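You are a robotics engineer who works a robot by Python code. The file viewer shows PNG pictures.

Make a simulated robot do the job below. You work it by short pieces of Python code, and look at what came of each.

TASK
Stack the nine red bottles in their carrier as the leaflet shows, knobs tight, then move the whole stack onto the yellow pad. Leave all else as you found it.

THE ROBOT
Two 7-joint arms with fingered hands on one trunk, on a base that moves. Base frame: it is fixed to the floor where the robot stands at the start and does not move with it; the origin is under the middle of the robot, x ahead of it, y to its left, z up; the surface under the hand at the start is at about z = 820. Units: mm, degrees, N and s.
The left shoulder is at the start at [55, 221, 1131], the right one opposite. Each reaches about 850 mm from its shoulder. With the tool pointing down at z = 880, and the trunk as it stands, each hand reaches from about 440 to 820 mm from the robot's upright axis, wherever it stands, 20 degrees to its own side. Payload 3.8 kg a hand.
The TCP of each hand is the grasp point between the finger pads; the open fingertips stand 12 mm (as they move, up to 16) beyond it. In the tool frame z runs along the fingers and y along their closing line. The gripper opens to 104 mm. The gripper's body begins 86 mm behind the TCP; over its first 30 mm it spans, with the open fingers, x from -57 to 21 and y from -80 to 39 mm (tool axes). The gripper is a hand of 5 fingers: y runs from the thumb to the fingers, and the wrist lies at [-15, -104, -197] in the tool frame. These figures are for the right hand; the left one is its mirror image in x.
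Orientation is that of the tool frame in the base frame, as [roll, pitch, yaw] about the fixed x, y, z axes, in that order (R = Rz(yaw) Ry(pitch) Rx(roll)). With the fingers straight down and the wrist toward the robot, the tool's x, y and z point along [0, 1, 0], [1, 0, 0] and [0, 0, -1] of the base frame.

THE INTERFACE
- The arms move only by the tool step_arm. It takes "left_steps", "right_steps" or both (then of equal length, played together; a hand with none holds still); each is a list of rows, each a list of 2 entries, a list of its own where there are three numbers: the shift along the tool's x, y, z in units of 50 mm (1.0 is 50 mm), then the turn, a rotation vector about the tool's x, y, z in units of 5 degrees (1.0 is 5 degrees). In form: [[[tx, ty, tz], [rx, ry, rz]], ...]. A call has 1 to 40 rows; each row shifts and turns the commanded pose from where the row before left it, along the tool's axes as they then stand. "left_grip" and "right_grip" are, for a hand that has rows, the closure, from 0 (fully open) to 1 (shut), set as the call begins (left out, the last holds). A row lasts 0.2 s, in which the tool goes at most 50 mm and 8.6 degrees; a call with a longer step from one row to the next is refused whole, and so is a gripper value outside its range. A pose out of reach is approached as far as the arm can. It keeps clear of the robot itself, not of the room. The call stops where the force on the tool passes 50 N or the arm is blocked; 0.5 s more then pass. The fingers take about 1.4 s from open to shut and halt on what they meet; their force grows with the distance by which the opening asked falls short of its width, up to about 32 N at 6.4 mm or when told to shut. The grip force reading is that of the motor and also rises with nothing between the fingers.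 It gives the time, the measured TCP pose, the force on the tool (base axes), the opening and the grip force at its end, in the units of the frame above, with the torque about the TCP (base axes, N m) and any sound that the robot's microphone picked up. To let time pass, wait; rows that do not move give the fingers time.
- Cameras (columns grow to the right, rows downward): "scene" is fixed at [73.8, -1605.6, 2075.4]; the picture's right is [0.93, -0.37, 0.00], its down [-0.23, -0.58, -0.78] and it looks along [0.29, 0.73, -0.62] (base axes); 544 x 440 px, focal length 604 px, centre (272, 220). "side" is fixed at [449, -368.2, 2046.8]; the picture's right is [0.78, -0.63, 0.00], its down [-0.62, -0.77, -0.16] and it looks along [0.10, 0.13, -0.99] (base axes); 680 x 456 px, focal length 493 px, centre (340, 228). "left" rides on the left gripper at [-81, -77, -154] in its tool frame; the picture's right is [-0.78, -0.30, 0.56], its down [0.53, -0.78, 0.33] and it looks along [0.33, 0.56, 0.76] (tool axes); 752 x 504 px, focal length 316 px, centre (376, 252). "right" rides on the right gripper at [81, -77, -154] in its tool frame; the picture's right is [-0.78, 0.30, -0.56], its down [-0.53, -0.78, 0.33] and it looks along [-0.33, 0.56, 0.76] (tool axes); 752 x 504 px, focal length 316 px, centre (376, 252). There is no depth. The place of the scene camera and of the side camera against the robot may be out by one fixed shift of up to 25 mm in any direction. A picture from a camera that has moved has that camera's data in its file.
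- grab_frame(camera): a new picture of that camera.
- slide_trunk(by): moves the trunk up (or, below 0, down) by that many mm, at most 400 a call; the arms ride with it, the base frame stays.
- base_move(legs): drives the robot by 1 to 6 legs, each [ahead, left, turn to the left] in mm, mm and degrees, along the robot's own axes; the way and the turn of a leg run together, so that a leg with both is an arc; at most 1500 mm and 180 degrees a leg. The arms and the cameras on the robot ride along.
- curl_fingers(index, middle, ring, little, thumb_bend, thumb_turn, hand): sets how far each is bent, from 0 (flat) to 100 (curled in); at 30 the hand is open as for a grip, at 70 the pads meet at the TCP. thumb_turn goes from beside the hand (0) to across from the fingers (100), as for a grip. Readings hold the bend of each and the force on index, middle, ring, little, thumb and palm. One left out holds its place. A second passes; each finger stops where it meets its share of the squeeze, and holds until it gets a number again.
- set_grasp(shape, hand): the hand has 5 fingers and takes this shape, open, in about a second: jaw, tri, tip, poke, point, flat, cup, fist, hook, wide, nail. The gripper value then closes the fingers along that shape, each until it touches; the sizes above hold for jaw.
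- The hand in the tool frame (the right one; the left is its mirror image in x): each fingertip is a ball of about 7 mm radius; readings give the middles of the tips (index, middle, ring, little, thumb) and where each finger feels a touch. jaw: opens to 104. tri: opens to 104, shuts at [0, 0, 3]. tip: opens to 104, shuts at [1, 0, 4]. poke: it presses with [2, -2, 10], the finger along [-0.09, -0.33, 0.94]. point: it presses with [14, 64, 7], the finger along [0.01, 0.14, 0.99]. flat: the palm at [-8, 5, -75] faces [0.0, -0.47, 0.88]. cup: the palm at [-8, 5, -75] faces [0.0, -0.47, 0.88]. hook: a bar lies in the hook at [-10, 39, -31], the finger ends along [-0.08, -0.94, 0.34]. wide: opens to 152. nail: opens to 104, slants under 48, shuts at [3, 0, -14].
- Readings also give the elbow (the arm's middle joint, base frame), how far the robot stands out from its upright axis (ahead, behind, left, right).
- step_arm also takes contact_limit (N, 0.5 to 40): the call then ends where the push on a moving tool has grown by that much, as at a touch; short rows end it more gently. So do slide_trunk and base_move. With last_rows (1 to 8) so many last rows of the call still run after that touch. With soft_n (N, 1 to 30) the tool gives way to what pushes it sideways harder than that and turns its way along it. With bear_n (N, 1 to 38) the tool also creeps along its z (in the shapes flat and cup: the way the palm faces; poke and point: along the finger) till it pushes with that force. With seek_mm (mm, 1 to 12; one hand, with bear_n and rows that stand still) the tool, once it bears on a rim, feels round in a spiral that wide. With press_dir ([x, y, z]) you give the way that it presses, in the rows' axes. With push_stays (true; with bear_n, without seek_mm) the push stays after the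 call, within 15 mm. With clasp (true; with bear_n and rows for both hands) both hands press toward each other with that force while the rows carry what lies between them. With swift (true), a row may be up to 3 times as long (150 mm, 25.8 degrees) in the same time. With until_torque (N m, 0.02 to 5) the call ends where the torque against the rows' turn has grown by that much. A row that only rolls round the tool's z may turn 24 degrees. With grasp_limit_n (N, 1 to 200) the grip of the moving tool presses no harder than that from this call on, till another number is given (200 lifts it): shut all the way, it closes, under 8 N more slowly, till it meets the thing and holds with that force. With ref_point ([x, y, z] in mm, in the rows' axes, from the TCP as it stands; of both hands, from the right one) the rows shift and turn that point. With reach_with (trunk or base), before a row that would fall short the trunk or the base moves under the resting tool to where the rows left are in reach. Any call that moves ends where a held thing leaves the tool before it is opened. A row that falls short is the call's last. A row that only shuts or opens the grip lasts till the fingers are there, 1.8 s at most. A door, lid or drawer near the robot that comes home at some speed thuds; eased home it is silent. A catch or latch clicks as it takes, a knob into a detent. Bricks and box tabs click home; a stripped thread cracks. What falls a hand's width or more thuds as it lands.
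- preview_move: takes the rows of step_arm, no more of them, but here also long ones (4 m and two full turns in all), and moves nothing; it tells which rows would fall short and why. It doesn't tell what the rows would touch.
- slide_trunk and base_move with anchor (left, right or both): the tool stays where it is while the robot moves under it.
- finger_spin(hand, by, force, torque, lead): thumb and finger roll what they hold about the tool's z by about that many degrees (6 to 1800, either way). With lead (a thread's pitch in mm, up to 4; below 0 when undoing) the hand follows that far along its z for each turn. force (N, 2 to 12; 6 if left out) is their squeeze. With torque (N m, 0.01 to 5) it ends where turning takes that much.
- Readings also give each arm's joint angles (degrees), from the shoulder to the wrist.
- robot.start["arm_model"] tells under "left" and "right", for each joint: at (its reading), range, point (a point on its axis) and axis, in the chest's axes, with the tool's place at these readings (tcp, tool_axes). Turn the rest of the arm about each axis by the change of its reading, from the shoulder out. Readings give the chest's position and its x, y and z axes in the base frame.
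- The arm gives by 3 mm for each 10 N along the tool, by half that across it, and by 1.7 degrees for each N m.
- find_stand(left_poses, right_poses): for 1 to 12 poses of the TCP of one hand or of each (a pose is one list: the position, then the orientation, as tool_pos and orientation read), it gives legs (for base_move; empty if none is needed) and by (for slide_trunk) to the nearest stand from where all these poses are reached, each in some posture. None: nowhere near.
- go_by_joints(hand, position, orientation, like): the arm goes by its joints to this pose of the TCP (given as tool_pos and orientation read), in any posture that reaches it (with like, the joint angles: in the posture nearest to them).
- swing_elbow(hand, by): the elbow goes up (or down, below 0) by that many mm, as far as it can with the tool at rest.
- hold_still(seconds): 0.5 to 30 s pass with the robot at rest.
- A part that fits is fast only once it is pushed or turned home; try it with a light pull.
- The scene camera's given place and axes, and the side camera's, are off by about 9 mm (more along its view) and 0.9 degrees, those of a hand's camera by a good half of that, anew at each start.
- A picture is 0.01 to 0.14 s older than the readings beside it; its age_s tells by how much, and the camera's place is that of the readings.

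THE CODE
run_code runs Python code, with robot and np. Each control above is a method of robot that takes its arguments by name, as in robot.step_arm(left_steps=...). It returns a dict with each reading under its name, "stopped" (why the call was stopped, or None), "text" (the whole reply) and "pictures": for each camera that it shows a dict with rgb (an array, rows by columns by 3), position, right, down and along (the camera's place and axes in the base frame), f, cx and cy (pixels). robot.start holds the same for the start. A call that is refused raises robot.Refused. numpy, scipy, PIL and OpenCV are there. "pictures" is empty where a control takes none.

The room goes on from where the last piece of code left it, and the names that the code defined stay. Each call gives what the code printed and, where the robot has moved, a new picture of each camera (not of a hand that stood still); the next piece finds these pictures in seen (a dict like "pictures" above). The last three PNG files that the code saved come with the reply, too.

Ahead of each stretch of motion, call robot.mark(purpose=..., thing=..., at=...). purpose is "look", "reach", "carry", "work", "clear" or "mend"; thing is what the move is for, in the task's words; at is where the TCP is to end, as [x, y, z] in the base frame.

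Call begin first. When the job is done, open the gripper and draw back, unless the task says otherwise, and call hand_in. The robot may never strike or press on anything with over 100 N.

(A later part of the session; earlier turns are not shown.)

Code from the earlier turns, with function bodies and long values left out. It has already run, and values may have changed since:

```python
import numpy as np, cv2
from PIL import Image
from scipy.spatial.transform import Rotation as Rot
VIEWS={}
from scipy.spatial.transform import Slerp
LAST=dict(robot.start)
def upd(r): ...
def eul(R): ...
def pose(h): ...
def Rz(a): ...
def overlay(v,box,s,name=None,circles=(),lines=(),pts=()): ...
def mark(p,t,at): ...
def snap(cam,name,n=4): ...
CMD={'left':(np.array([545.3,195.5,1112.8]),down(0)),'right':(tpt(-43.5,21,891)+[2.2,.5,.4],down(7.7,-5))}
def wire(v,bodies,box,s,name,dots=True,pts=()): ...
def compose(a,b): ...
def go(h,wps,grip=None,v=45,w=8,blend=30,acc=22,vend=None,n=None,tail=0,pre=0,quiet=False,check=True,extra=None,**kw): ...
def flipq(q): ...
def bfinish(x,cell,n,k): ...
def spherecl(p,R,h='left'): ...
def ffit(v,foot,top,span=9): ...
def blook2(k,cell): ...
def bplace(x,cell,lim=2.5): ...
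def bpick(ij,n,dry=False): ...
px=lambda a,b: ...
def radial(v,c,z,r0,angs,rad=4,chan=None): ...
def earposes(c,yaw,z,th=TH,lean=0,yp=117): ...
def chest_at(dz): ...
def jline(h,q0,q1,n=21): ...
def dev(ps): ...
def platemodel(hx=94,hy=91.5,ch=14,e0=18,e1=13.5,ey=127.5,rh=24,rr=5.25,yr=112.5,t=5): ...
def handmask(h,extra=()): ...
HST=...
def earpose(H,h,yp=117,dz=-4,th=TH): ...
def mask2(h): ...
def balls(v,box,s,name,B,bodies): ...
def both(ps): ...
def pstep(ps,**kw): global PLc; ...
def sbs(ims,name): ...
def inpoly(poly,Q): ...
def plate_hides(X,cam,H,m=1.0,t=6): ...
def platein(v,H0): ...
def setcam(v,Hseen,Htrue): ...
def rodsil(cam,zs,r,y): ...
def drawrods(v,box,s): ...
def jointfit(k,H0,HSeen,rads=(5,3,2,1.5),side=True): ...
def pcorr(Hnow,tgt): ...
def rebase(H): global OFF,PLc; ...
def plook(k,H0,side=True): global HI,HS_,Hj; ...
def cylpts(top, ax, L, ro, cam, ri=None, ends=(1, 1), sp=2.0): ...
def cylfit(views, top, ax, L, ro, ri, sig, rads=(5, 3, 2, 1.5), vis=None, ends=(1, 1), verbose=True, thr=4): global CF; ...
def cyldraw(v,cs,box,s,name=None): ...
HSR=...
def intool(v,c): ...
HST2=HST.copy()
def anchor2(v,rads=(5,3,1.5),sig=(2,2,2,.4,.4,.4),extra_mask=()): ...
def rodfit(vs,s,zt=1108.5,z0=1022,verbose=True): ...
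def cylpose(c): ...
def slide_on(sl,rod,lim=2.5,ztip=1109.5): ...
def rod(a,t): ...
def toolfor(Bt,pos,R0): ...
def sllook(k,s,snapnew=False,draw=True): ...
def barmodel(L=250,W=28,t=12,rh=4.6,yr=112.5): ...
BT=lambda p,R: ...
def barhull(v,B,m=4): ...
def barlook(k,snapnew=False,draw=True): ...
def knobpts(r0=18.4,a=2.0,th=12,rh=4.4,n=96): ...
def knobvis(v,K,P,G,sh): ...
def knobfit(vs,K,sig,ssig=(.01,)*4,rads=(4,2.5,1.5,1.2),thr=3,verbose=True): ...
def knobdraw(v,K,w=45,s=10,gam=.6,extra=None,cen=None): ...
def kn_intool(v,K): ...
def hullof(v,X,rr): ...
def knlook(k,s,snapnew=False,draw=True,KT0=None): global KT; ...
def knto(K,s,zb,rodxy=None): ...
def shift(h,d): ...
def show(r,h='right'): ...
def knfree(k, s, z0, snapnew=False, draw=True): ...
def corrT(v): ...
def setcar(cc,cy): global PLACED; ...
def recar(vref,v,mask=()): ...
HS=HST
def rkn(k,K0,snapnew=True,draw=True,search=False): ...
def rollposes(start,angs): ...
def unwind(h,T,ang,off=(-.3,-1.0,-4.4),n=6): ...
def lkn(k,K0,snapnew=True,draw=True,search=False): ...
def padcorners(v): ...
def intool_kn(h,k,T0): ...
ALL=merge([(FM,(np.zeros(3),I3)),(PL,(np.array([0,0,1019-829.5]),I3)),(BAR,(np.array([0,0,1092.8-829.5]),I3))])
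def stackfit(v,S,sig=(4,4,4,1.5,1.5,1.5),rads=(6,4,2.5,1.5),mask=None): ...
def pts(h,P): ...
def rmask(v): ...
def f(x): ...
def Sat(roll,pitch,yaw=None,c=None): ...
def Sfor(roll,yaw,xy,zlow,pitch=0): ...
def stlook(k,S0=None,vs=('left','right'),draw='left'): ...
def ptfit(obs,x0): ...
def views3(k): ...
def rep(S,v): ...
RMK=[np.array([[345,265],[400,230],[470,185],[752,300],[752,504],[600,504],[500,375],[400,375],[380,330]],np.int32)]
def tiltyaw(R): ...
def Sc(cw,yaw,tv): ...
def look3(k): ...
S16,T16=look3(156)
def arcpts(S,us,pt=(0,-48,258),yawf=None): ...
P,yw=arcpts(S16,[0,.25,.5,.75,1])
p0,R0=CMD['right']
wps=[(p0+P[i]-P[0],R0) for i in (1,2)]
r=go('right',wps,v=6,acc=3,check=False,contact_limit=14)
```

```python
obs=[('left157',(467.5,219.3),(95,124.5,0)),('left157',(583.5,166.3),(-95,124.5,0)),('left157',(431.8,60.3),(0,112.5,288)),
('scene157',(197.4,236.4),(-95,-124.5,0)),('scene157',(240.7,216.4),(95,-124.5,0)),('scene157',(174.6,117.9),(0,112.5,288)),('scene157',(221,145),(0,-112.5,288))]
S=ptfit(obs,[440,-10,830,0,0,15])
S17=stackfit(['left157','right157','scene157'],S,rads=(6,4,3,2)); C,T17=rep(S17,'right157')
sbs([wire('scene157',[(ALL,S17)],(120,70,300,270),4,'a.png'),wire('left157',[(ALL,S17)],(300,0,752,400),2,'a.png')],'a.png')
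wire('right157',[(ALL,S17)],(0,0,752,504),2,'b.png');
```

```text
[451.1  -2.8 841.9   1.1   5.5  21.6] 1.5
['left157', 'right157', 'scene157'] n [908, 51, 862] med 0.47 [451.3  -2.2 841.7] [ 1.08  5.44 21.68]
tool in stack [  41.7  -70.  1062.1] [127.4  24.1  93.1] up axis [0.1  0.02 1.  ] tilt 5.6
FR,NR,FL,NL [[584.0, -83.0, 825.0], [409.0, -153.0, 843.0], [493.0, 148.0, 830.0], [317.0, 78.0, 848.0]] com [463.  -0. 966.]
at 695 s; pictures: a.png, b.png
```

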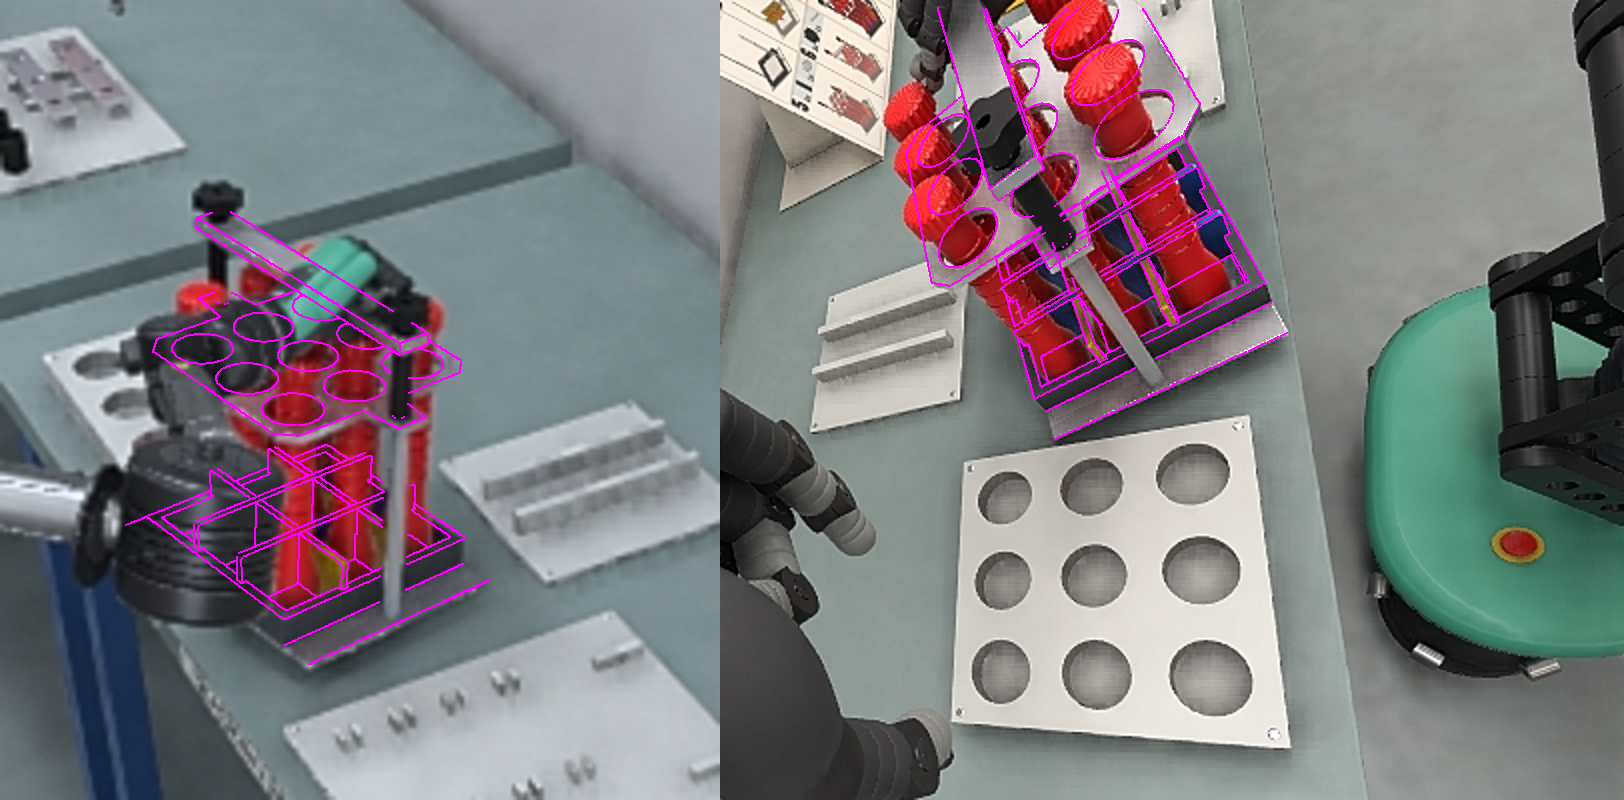

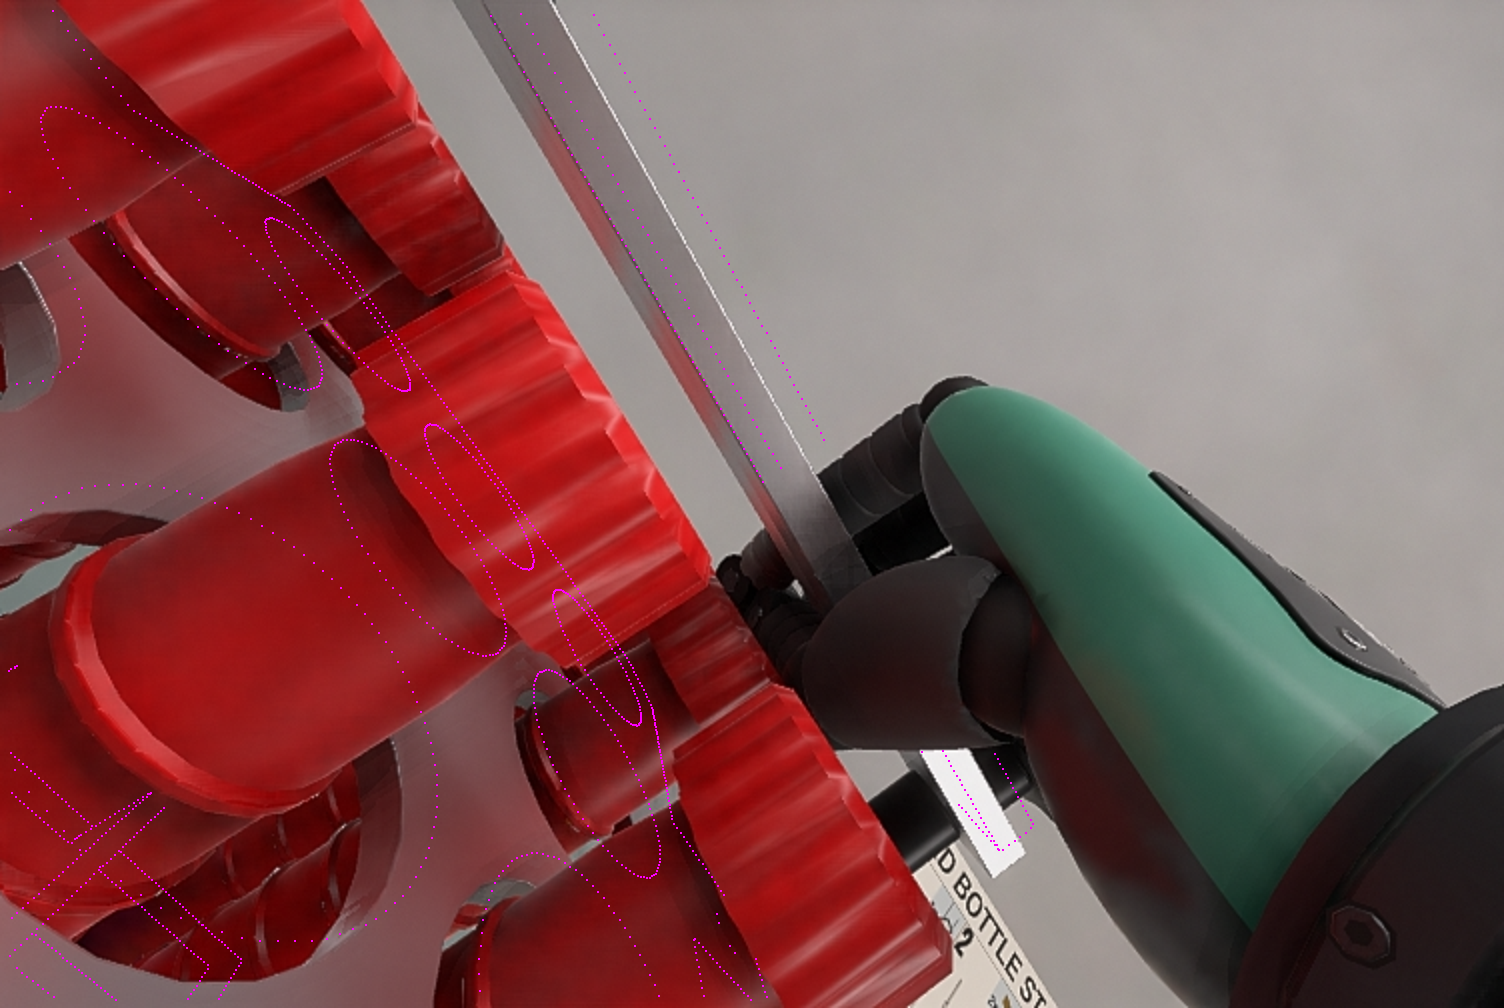

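```python
FRl=np.array([95,-124.5,-5.5]); FRc=S17[0]+S17[1]@FRl
Rf=Rz(21.7); Sf=(FRc-Rf@FRl+[0,0,-1.5],Rf); tgt=compose(Sf,T17)
print(Sf[0].round(1),tgt[0].round(1),np.round(eul(tgt[1]),1),CMD['right'][0].round(1),np.round(eul(CMD['right'][1]),1))
mark('mend','the whole stack: stand it upright again',tgt[0])
r=go('right',[tgt],v=5,w=1.2,acc=3,check=False,contact_limit=22)
print(r['right_bend'])
def look3b(k,S0,rads=(8,5,3,2),use=('left','scene','right')):
    views3(k); VIEWS[f'right{k}']['mask']=RMK; VIEWS[f'left{k}']['mask']=mask2('left')[:1]; VIEWS[f'scene{k}']['mask']=[]
    S=stackfit([f'{c}{k}' for c in use],S0,rads=rads,sig=(6,6,6,3,3,3)); C,T=rep(S,f'right{k}')
    sbs([wire(f'scene{k}',[(ALL,S)],(120,70,300,270),4,'a.png'),wire(f'left{k}',[(ALL,S)],(300,0,752,400),2,'a.png')],'a.png'); wire(f'right{k}',[(ALL,S)],(0,0,752,504),2,'b.png'); return S,T
S18,T18=look3b(158,Sf)
```

```text
[450.1  -2.6 828.9] [ 514.8  -52.2 1061.5] [127.4  24.1 114.8] [ 535.3  -44.8 1071.1] [134.2  19.1 117.5]
t 697.1 stopped: None
right [513.8, -50.8, 1062.6] [127.2, 26.0, 114.3] F [-2.5, 4.2, 2.8] T [-0.59, -0.23, -0.17] gap 1.9 ff [0.0, 0.1, 0.1, 7.6, 0.7, 0.0] err [-1.   1.4  1.1] rows 8 q [  82   36 -108  121  -27  -66   81]
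[72.0, 79.0, 100.0, 100.0, 79.0, 100.0]
['left158', 'scene158', 'right158'] n [861, 998, 101] med 0.7 [445.4   0.8 829. ] [ 0.54 -1.04 28.66]
tool in stack [  38.8  -75.6 1063.2] [128.3  26.5  86.2] up axis [-0.01 -0.02  1.  ] tilt 1.2
FR,NR,FL,NL [[589.0, -63.0, 824.0], [422.0, -154.0, 821.0], [469.0, 156.0, 826.0], [302.0, 65.0, 823.0]] com [444.  -1. 954.]
at 698 s; pictures: scene, right, side, a.png, b.png
```

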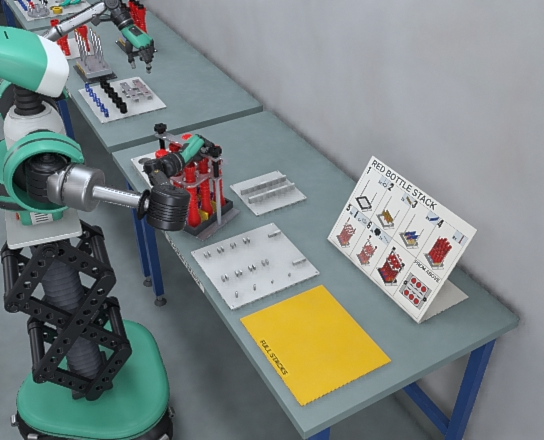

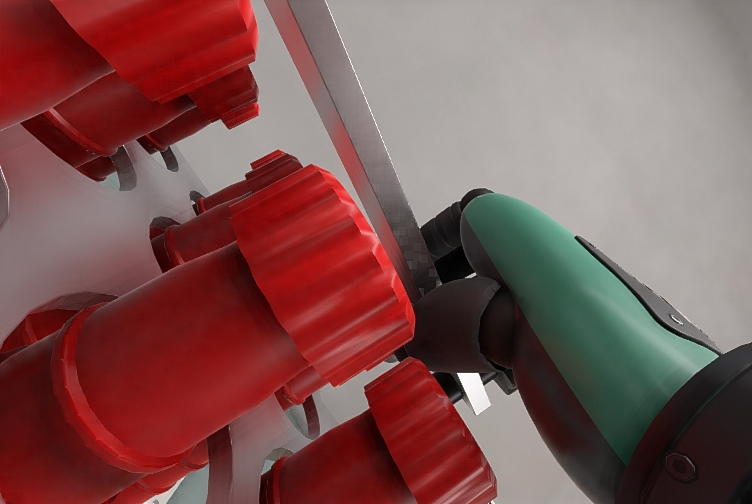

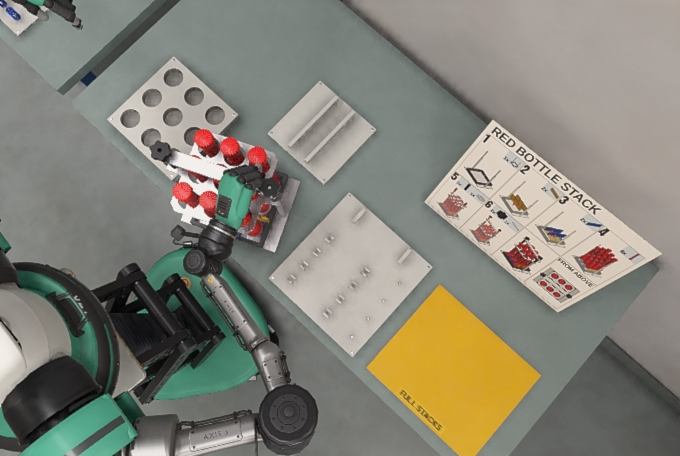

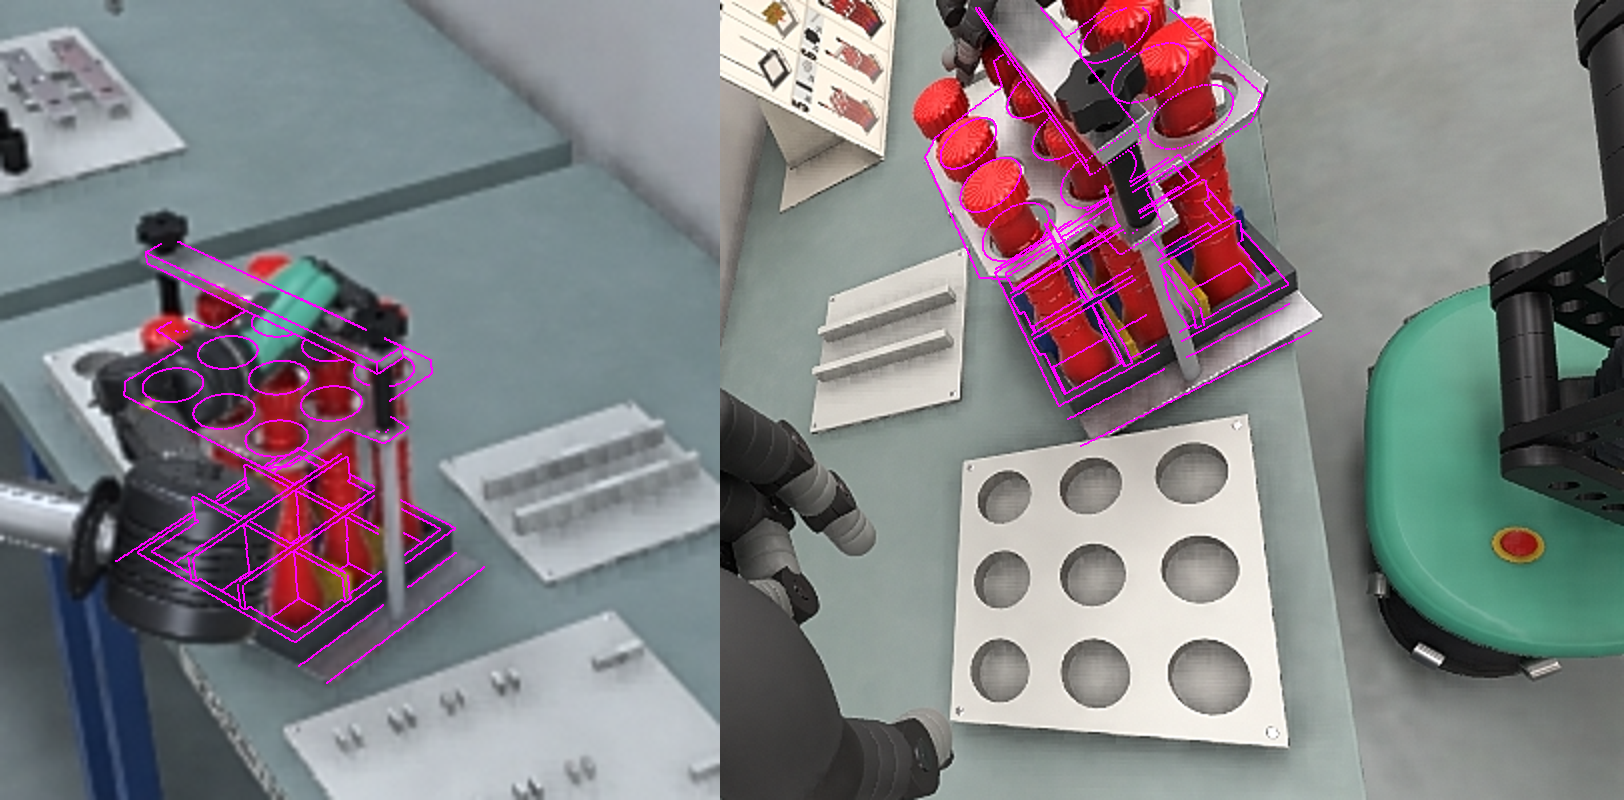

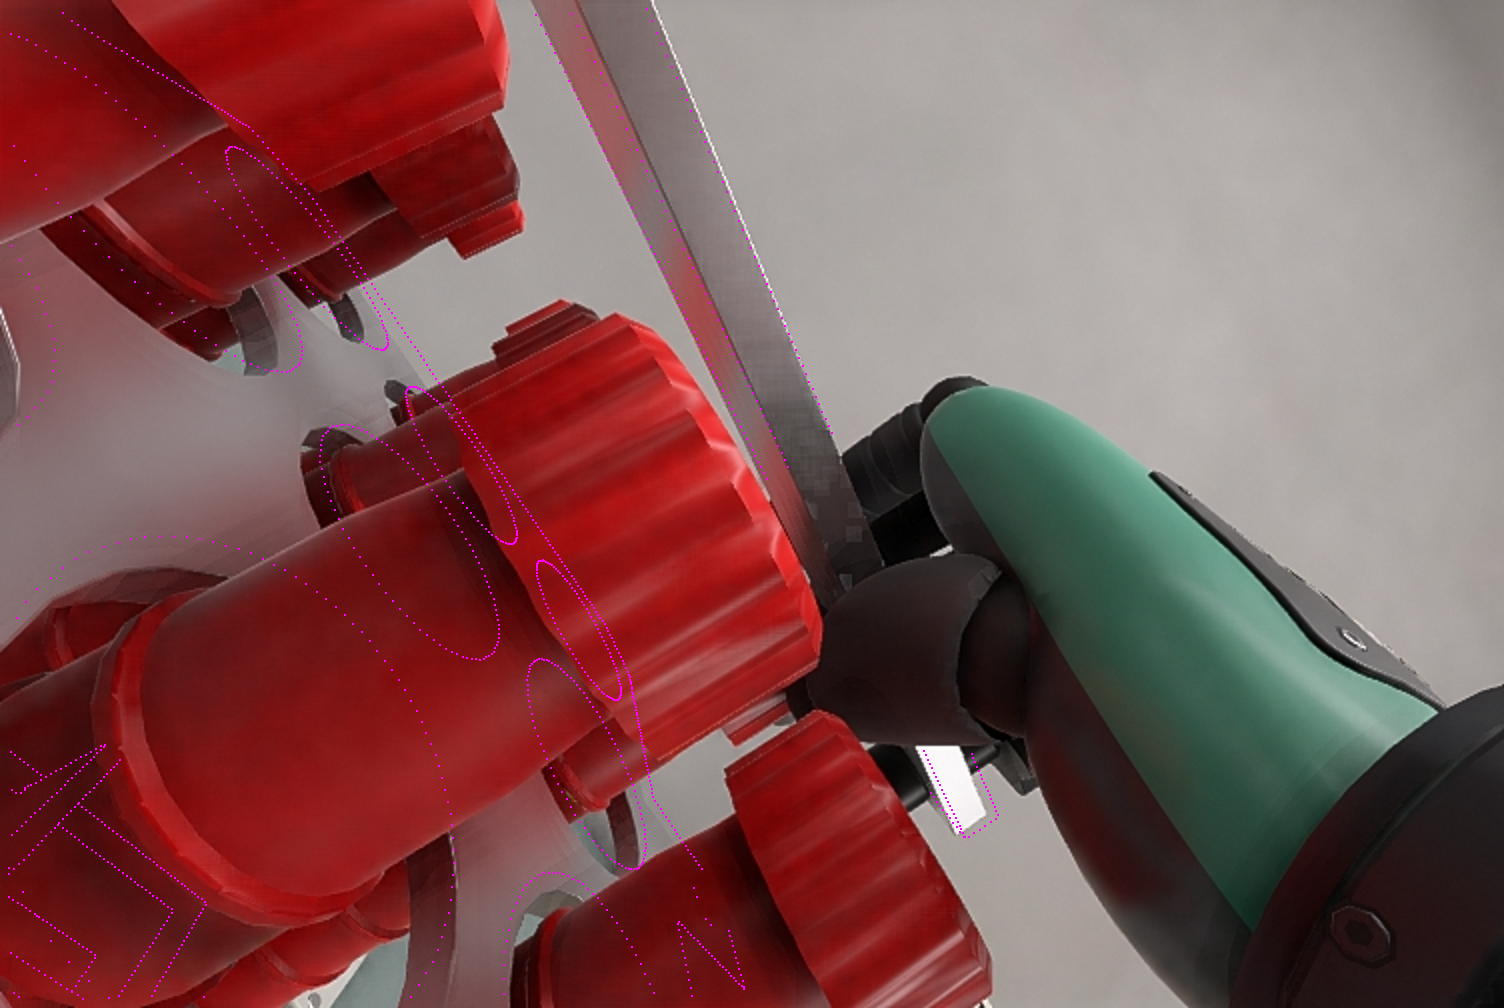

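```python
views3(159); snap('side','side159',1)
k=159; VIEWS[f'right{k}']['mask']=RMK; VIEWS[f'left{k}']['mask']=mask2('left')[:1]; VIEWS[f'scene{k}']['mask']=[]
for v in ('left','scene','right'):
    print(v, np.abs(VIEWS[v+'159']['rgb'].astype(float)-VIEWS[v+'158']['rgb']).mean().round(2))
sbs([overlay('left159',(380,0,700,260),3),overlay('side159',(150,110,320,270),5)],'a.png')
overlay('scene159',(130,100,270,260),7).save('b.png')
print(LAST['right_fingertips'],LAST['right_touch'],LAST['right_bend'])
print(HS is HST, HS is HST2, HS is HSR); print(np.round(HS,1))
```

```text
left 7.99
scene 1.56
right 12.22
[[9.9, -3.0, 2.2], [-10.6, -17.3, -9.2], [-25.6, -2.6, -66.1], [-36.4, -3.6, -70.9], [3.0, 11.0, -5.4]] [None, None, None, [-44.2, 9.9, -45.2], [5.5, -10.8, -22.6]] [72.0, 79.0, 100.0, 100.0, 79.0, 100.0]
True False False
[[   1.    32.     4.     8.5]
 [   4.    41.    -9.     9. ]
 [   8.    44.   -35.    10. ]
 [   0.   -33.     3.    10. ]
 [   0.   -36.   -15.    11. ]
 [   5.   -40.   -50.    22. ]
 [  10.    28.   -70.    14. ]
 [ -15.    28.   -70.    14. ]
 [ -42.    25.   -70.    16. ]
 [  -9.    -4.   -42.     8. ]
 [  -9.    14.   -33.    10. ]
 [  -9.    32.   -42.    10. ]
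 [ -35.    15.   -45.    20. ]
 [ -15.   -10.   -95.    42. ]
 [ -15.   -55.  -135.    45. ]
 [ -15.   -80.  -165.    45. ]
 [ -15.  -104.  -197.    50. ]
 [  81.   -77.  -154.    28. ]
 [  45.   -80.  -165.    15. ]]
at 703 s; pictures: a.png, b.png
```

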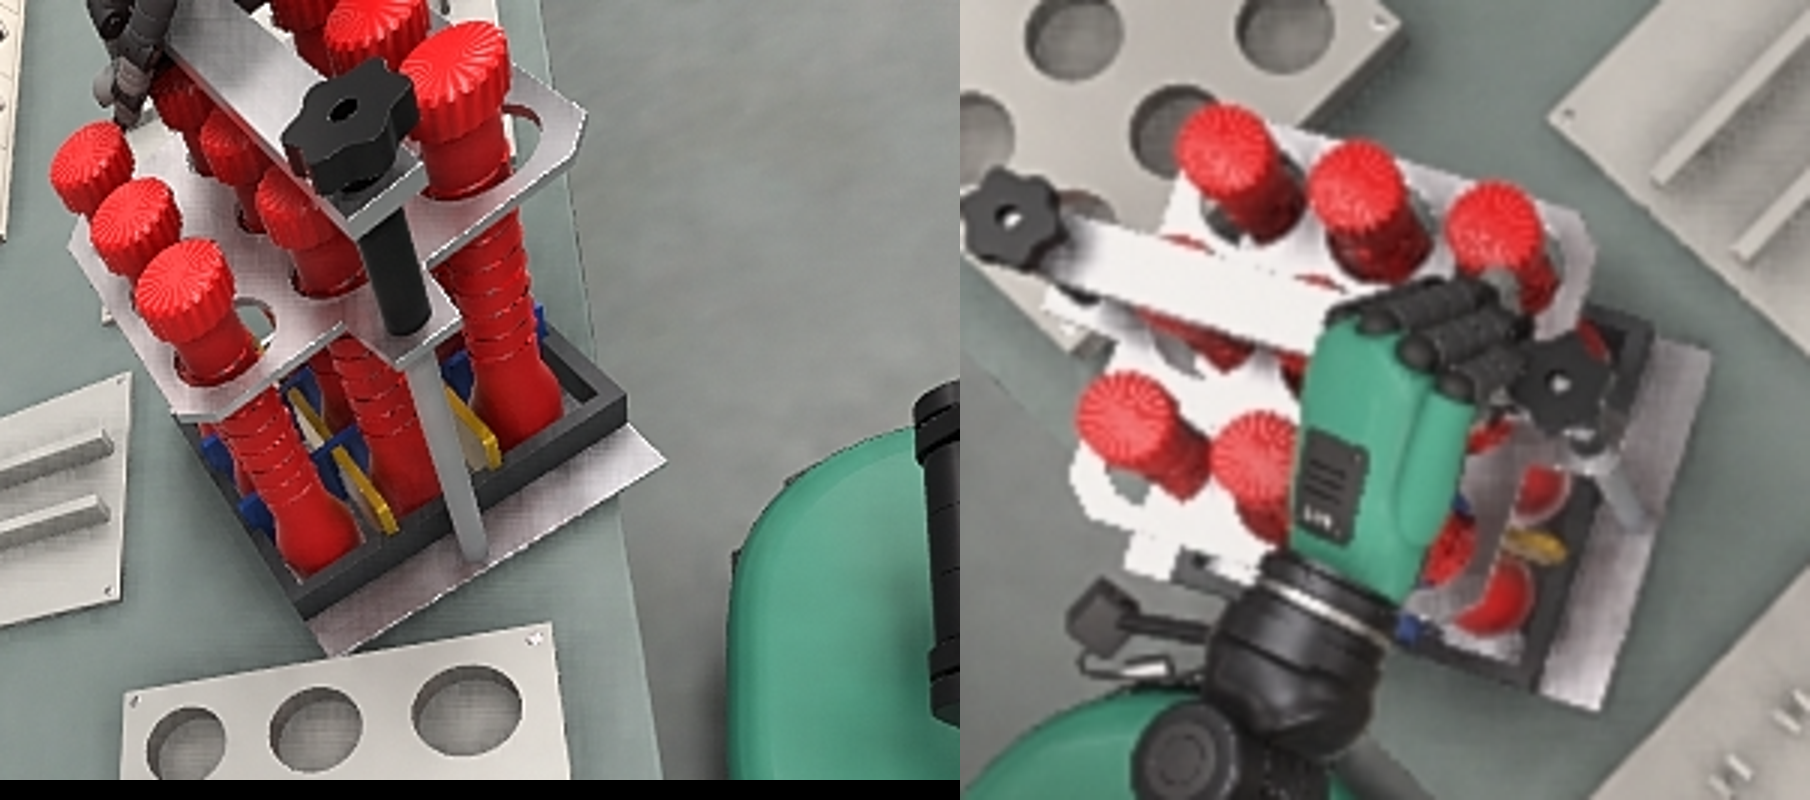

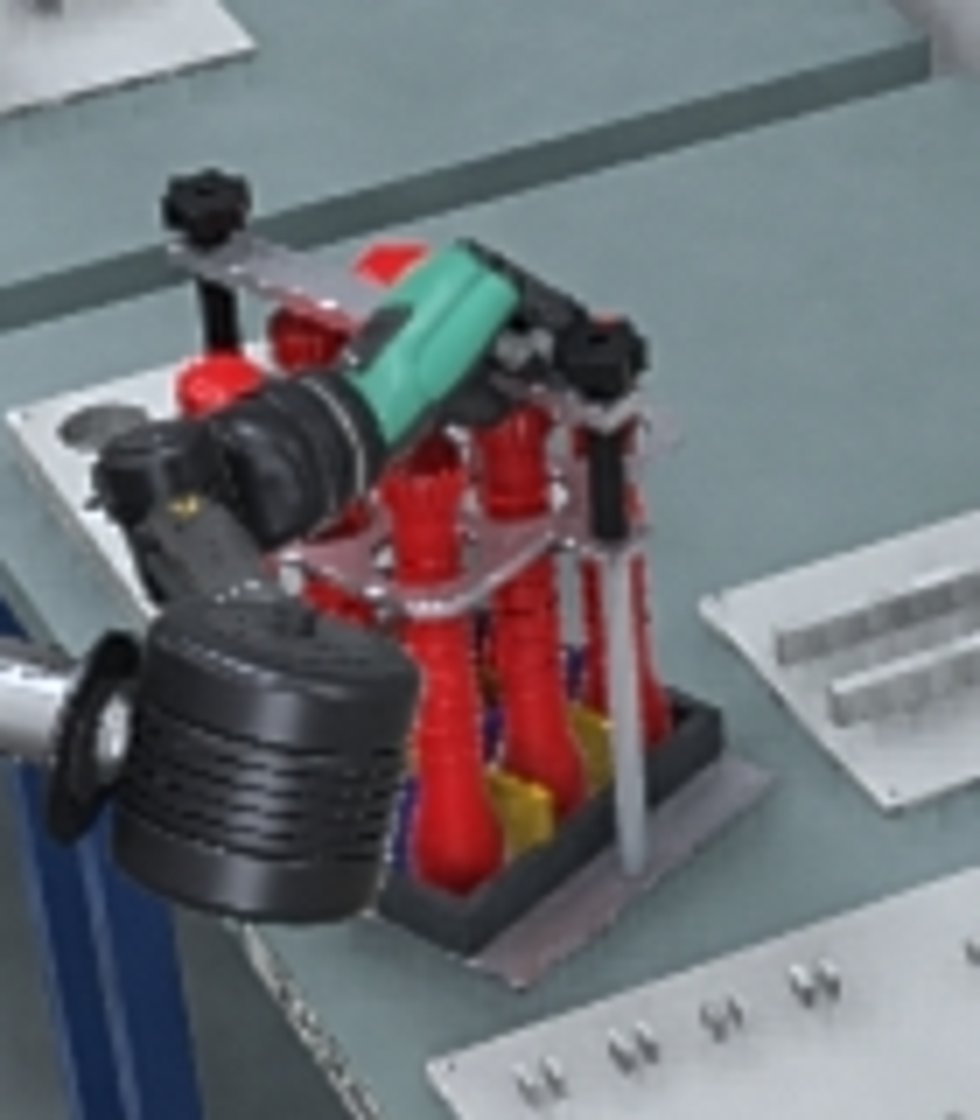

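```python
mark('clear','the bar of the stack: let go',pose('right')[0])
r=upd(robot.curl_fingers(index=35,middle=35,hand='right'))
print(r['clock'],r['stopped'],r['right_tool_pos'],r['right_orientation'],r['right_ft_force'],r['right_torque'],r['right_bend'],r['right_finger forces'],r['right_fingertips'],r['right_touch'])
views3(160); snap('side','side160',1)
k=160; VIEWS[f'right{k}']['mask']=RMK; VIEWS[f'left{k}']['mask']=mask2('left')[:1]; VIEWS[f'scene{k}']['mask']=[]
sbs([overlay('left160',(380,0,700,260),3),overlay('side160',(150,110,320,270),5)],'a.png')
overlay('scene160',(130,100,270,260),7).save('c.png')
```

```text
Traceback (most recent call last):
  File "code267", line 3, in <module>
    print(r['clock'],r['stopped'],r['right_tool_pos'],r['right_orientation'],r['right_ft_force'],r['right_torque'],r['right_bend'],r['right_finger forces'],r['right_fingertips'],r['right_touch'])
                                                                                                                                                                                  ~^^^^^^^^^^^^^^^
KeyError: 'right_touch'
at 704 s; pictures: scene, right, side
```

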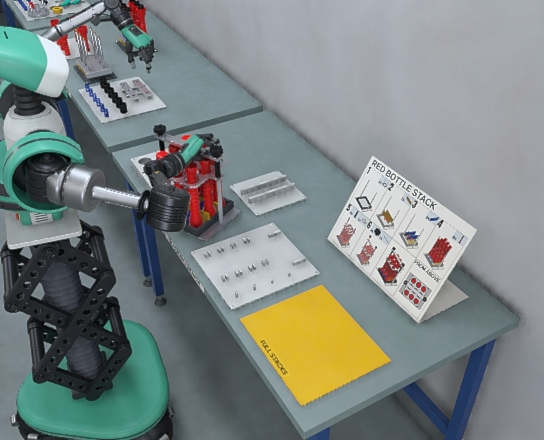

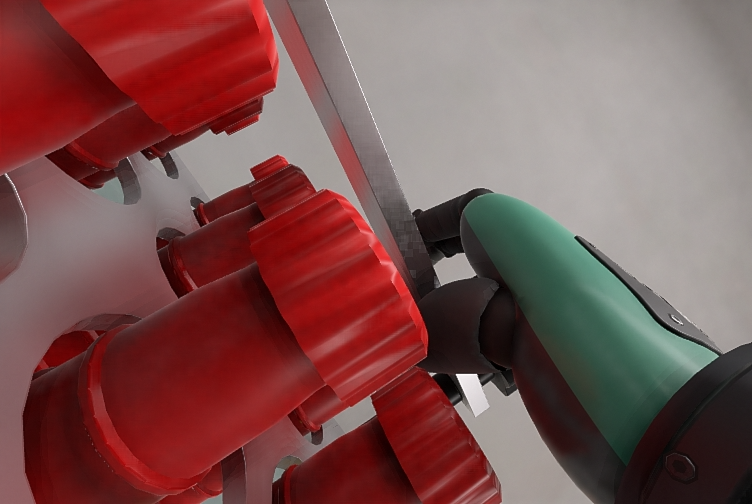

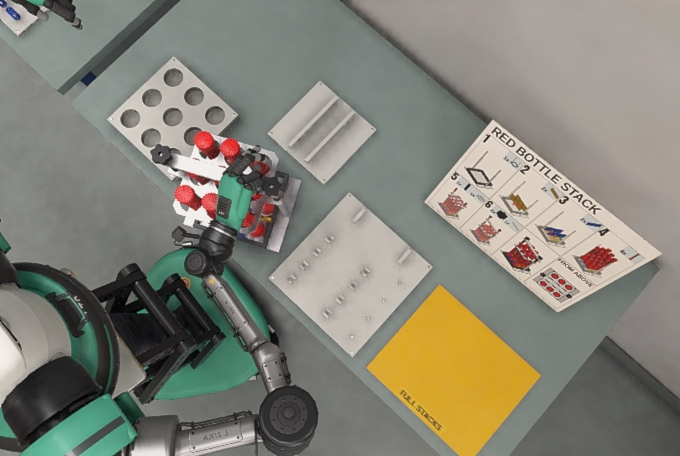

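```python
print(r['clock'],r['stopped'],r['right_tool_pos'],r['right_orientation'],r['right_ft_force'],r['right_torque'],r['right_bend'],r['right_finger forces'],r['right_fingertips'],r.get('right_touch'))
views3(160); snap('side','side160',1)
k=160; VIEWS[f'right{k}']['mask']=RMK; VIEWS[f'left{k}']['mask']=mask2('left')[:1]; VIEWS[f'scene{k}']['mask']=[]
print(np.abs(VIEWS['right160']['rgb'].astype(float)-seen['right']['rgb']).mean())
sbs([overlay('left160',(380,0,700,260),3),overlay('side160',(150,110,320,270),5)],'a.png')
overlay('scene160',(130,100,270,260),7).save('c.png')
```

```text
704.0 None [513.7, -48.7, 1063.8] [125.9, 26.0, 114.5] [-2.4, 6.6, 1.5] [-1.13, -1.47, 0.36] [42.0, 60.0, 100.0, 100.0, 77.0, 100.0] [0.0, 0.0, 0.0, 0.0, 0.0, 0.0] [[7.2, 40.8, 6.8], [-10.5, 18.7, 5.1], [-25.0, -3.9, -66.5], [-37.7, -3.9, -71.4], [2.7, 10.1, -6.1]] None
11.651554408702015
at 709 s; pictures: b.png, a.png, c.png
```

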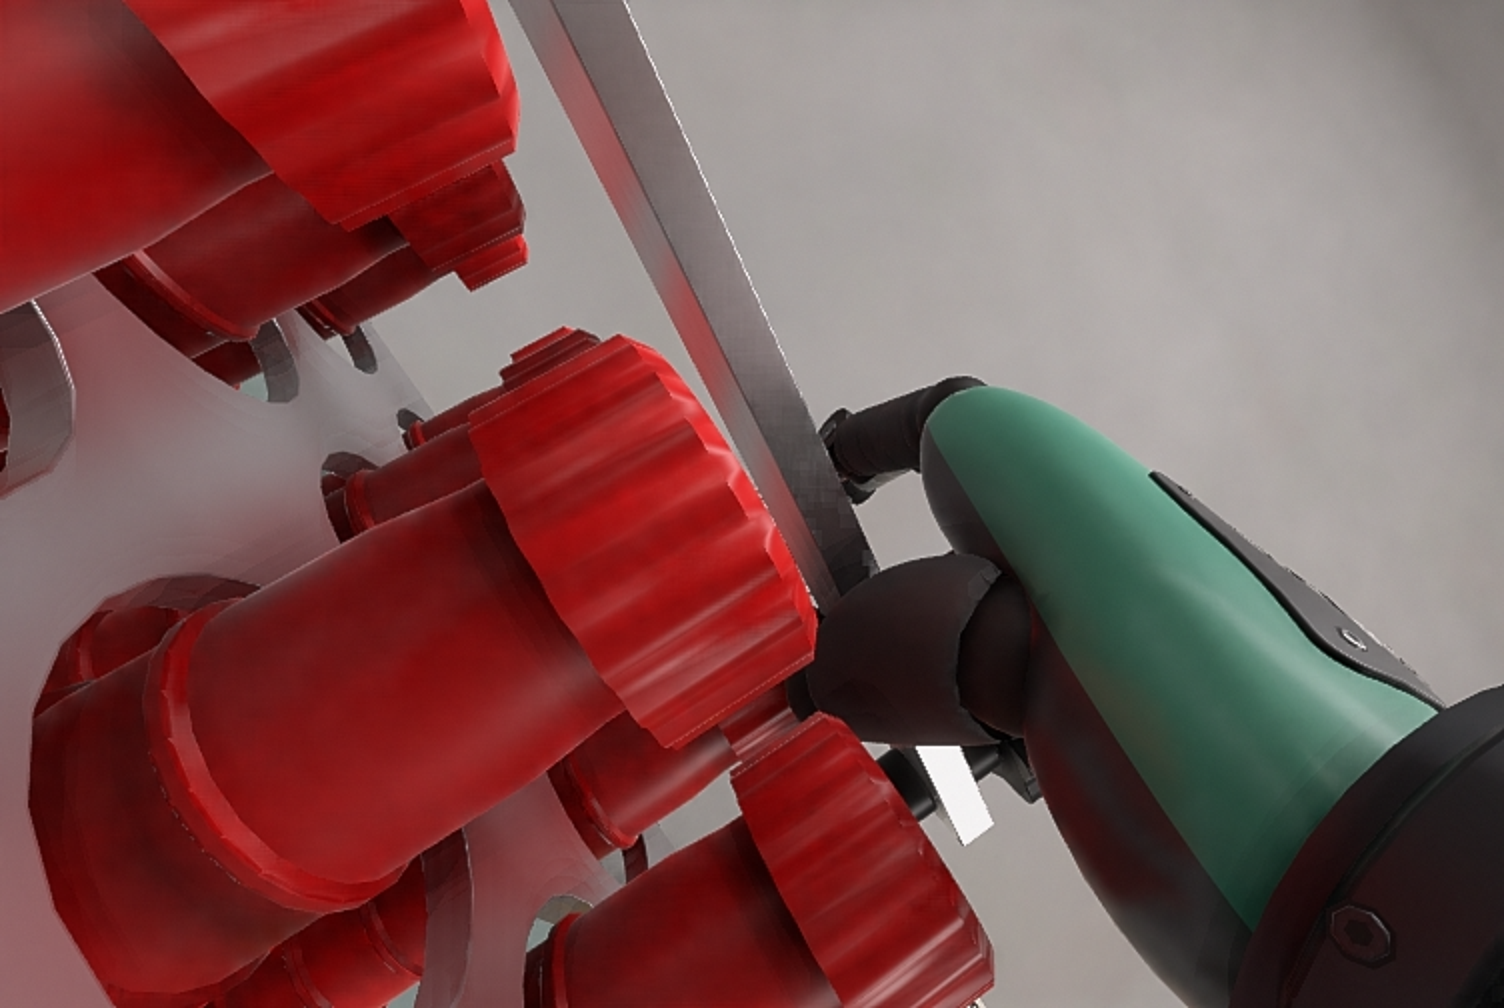

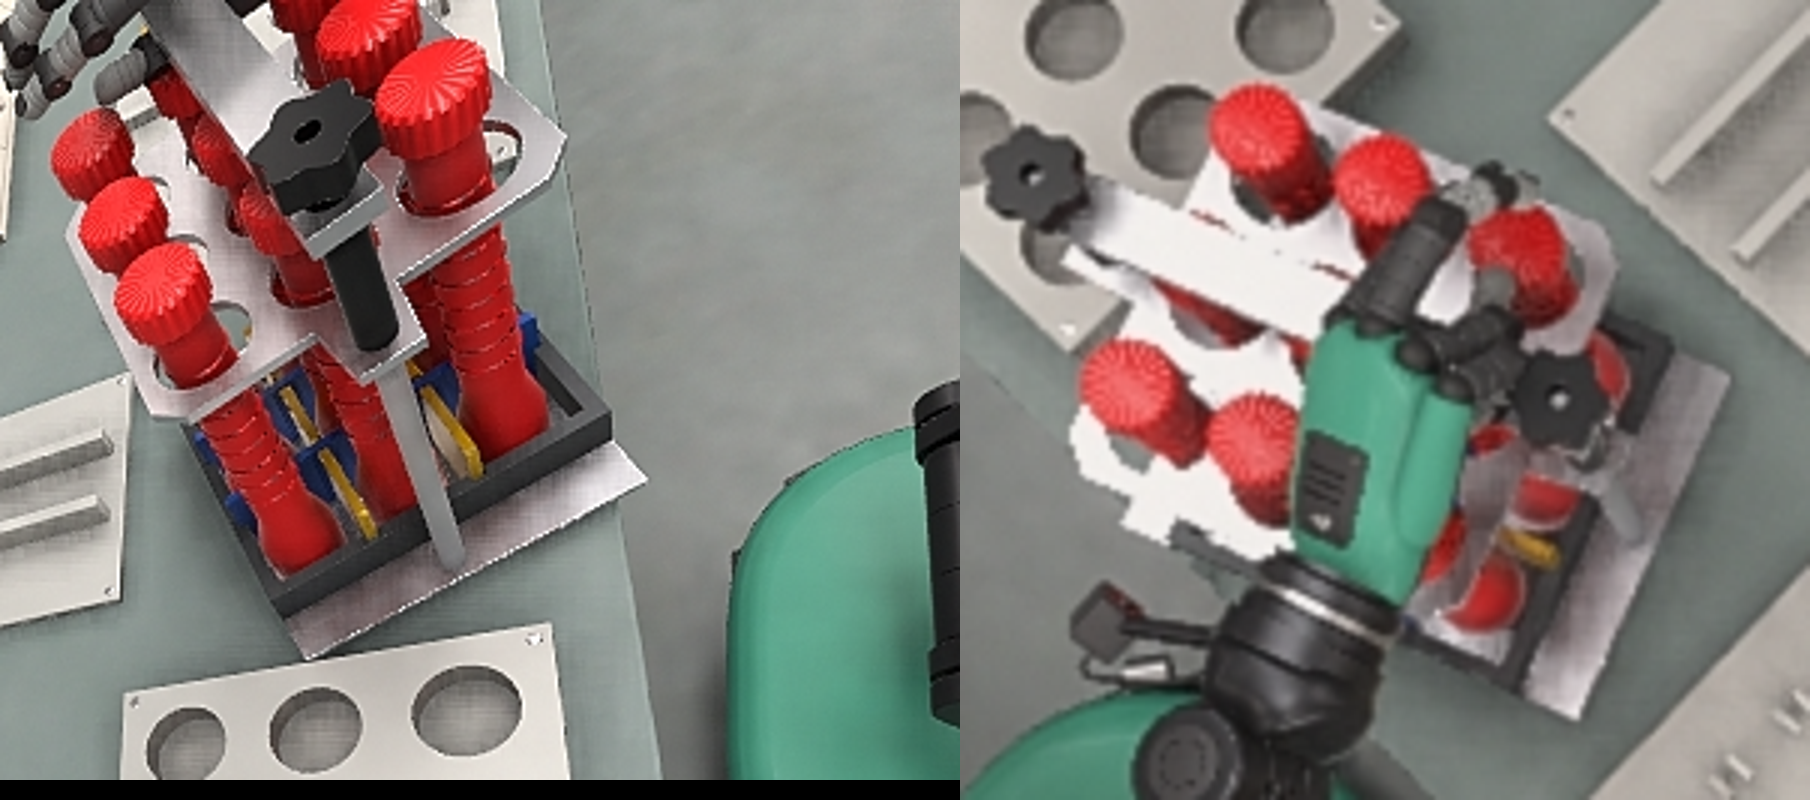

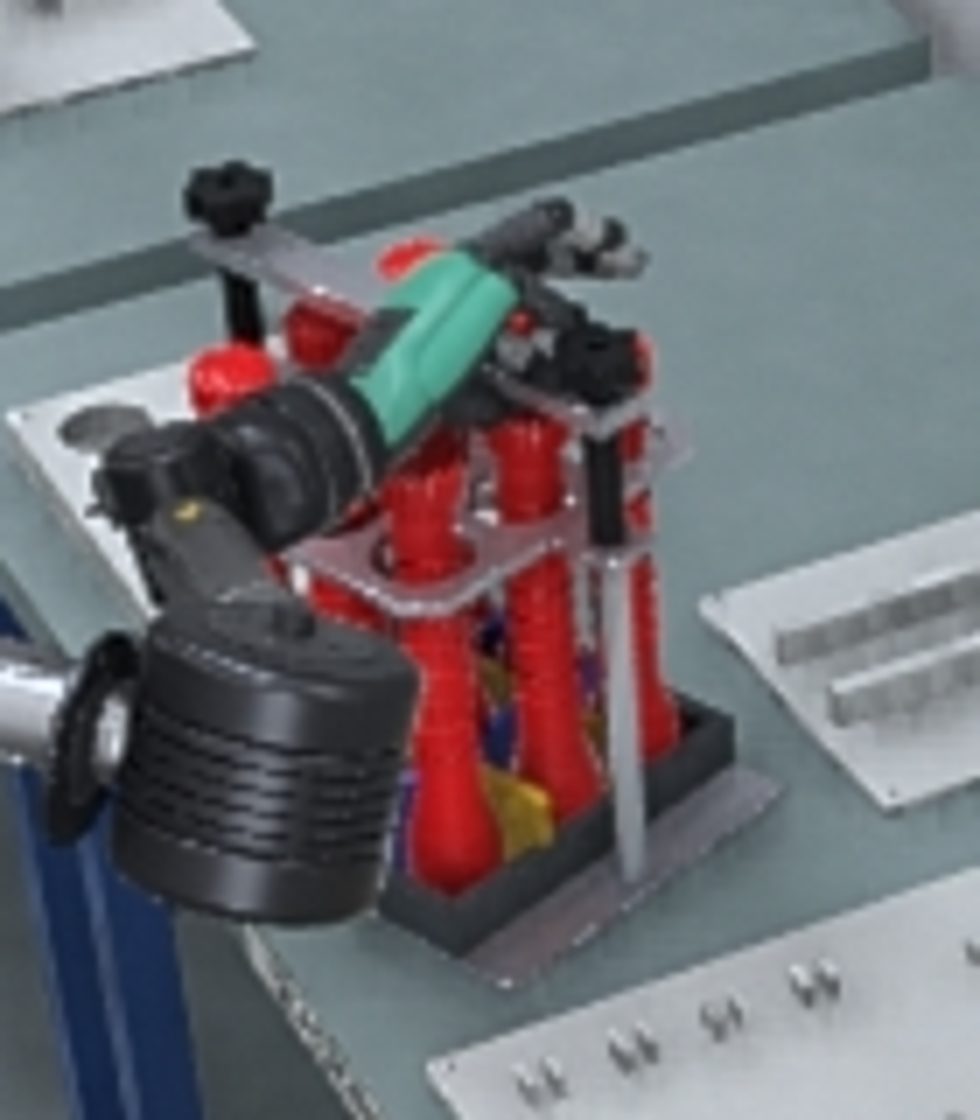

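```python
obs=[('left160',(380+310/3,658/3),(95,124.5,0)),('left160',(380+647/3,480/3),(-95,124.5,0)),('left160',(380+308/3,131/3),(0,112.5,288)),
('scene160',(130+507/7,100+985/7),(-95,-124.5,0)),('scene160',(130+783/7,100+785/7),(95,-124.5,0)),('scene160',(130+229/7,100+177/7),(0,112.5,288)),('scene160',(130+600/7,100+347/7),(0,-112.5,288))]
S=ptfit(obs,[440,-10,830,0,0,25])
S19=stackfit(['left160','scene160'],S,rads=(4,2.5,2)); C,T19=rep(S19,'right160')
Rs=Rz(eul(S19[1])[2]); p1,R1=pose('right')
tgt=(p1+Rs@[-16,6,5.5],R1)
mark('clear','the bar of the stack: let go',tgt[0]+Rs@[-50,10,60])
r=go('right',[tgt],v=4,acc=3,check=False,contact_limit=18)
print(r['right_bend'],r['right_fingertips'],r.get('right_touch'))
S20,T20=look3b(161,S19,use=('left','scene'),rads=(8,5,3,2))
```

```text
[446.6  -6.  830.   -0.2  -0.1  29.3] 1.2
['left160', 'scene160'] n [1055, 907] med 0.38 [449.1  -5.2 828.9] [-0.28 -0.47 29.6 ]
tool in stack [  35.   -72.1 1062.8] [126.3  25.7  85.4] up axis [-0.01  0.    1.  ] tilt 0.5
FR,NR,FL,NL [[593.0, -67.0, 825.0], [428.0, -160.0, 823.0], [470.0, 150.0, 824.0], [305.0, 56.0, 822.0]] com [448.  -5. 954.]
t 710.7 stopped: None
right [500.8, -50.8, 1065.9] [124.9, 26.2, 113.8] F [0.3, 1.3, -5.4] T [0.15, -0.37, -0.02] gap 28.2 ff [0.1, 0.1, 0.0, 0.0, 0.5, 0.0] err [ 4.   0.6 -3.4] rows 6 q [  81   37 -109  124  -31  -68   81]
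[35.0, 35.0, 100.0, 100.0, 81.0, 100.0] [[5.3, 53.2, 3.4], [-11.3, 53.7, 3.9], [-24.3, -2.9, -65.9], [-37.7, -3.9, -71.4], [2.9, 10.0, -5.2]] [None, None, None, None, [2.2, -9.4, -28.6]]
['left161', 'scene161'] n [1135, 836] med 0.37 [448.5  -7.3 829.4] [-0.27 -0.33 24.91]
tool in stack [  30.5  -61.9 1065.4] [125.1  26.   89. ] up axis [-0.01  0.    1.  ] tilt 0.4
FR,NR,FL,NL [[587.0, -80.0, 825.0], [415.0, -160.0, 824.0], [482.0, 146.0, 824.0], [310.0, 66.0, 823.0]] com [448.  -7. 954.]
at 711 s; pictures: scene, right, side, a.png, b.png
```

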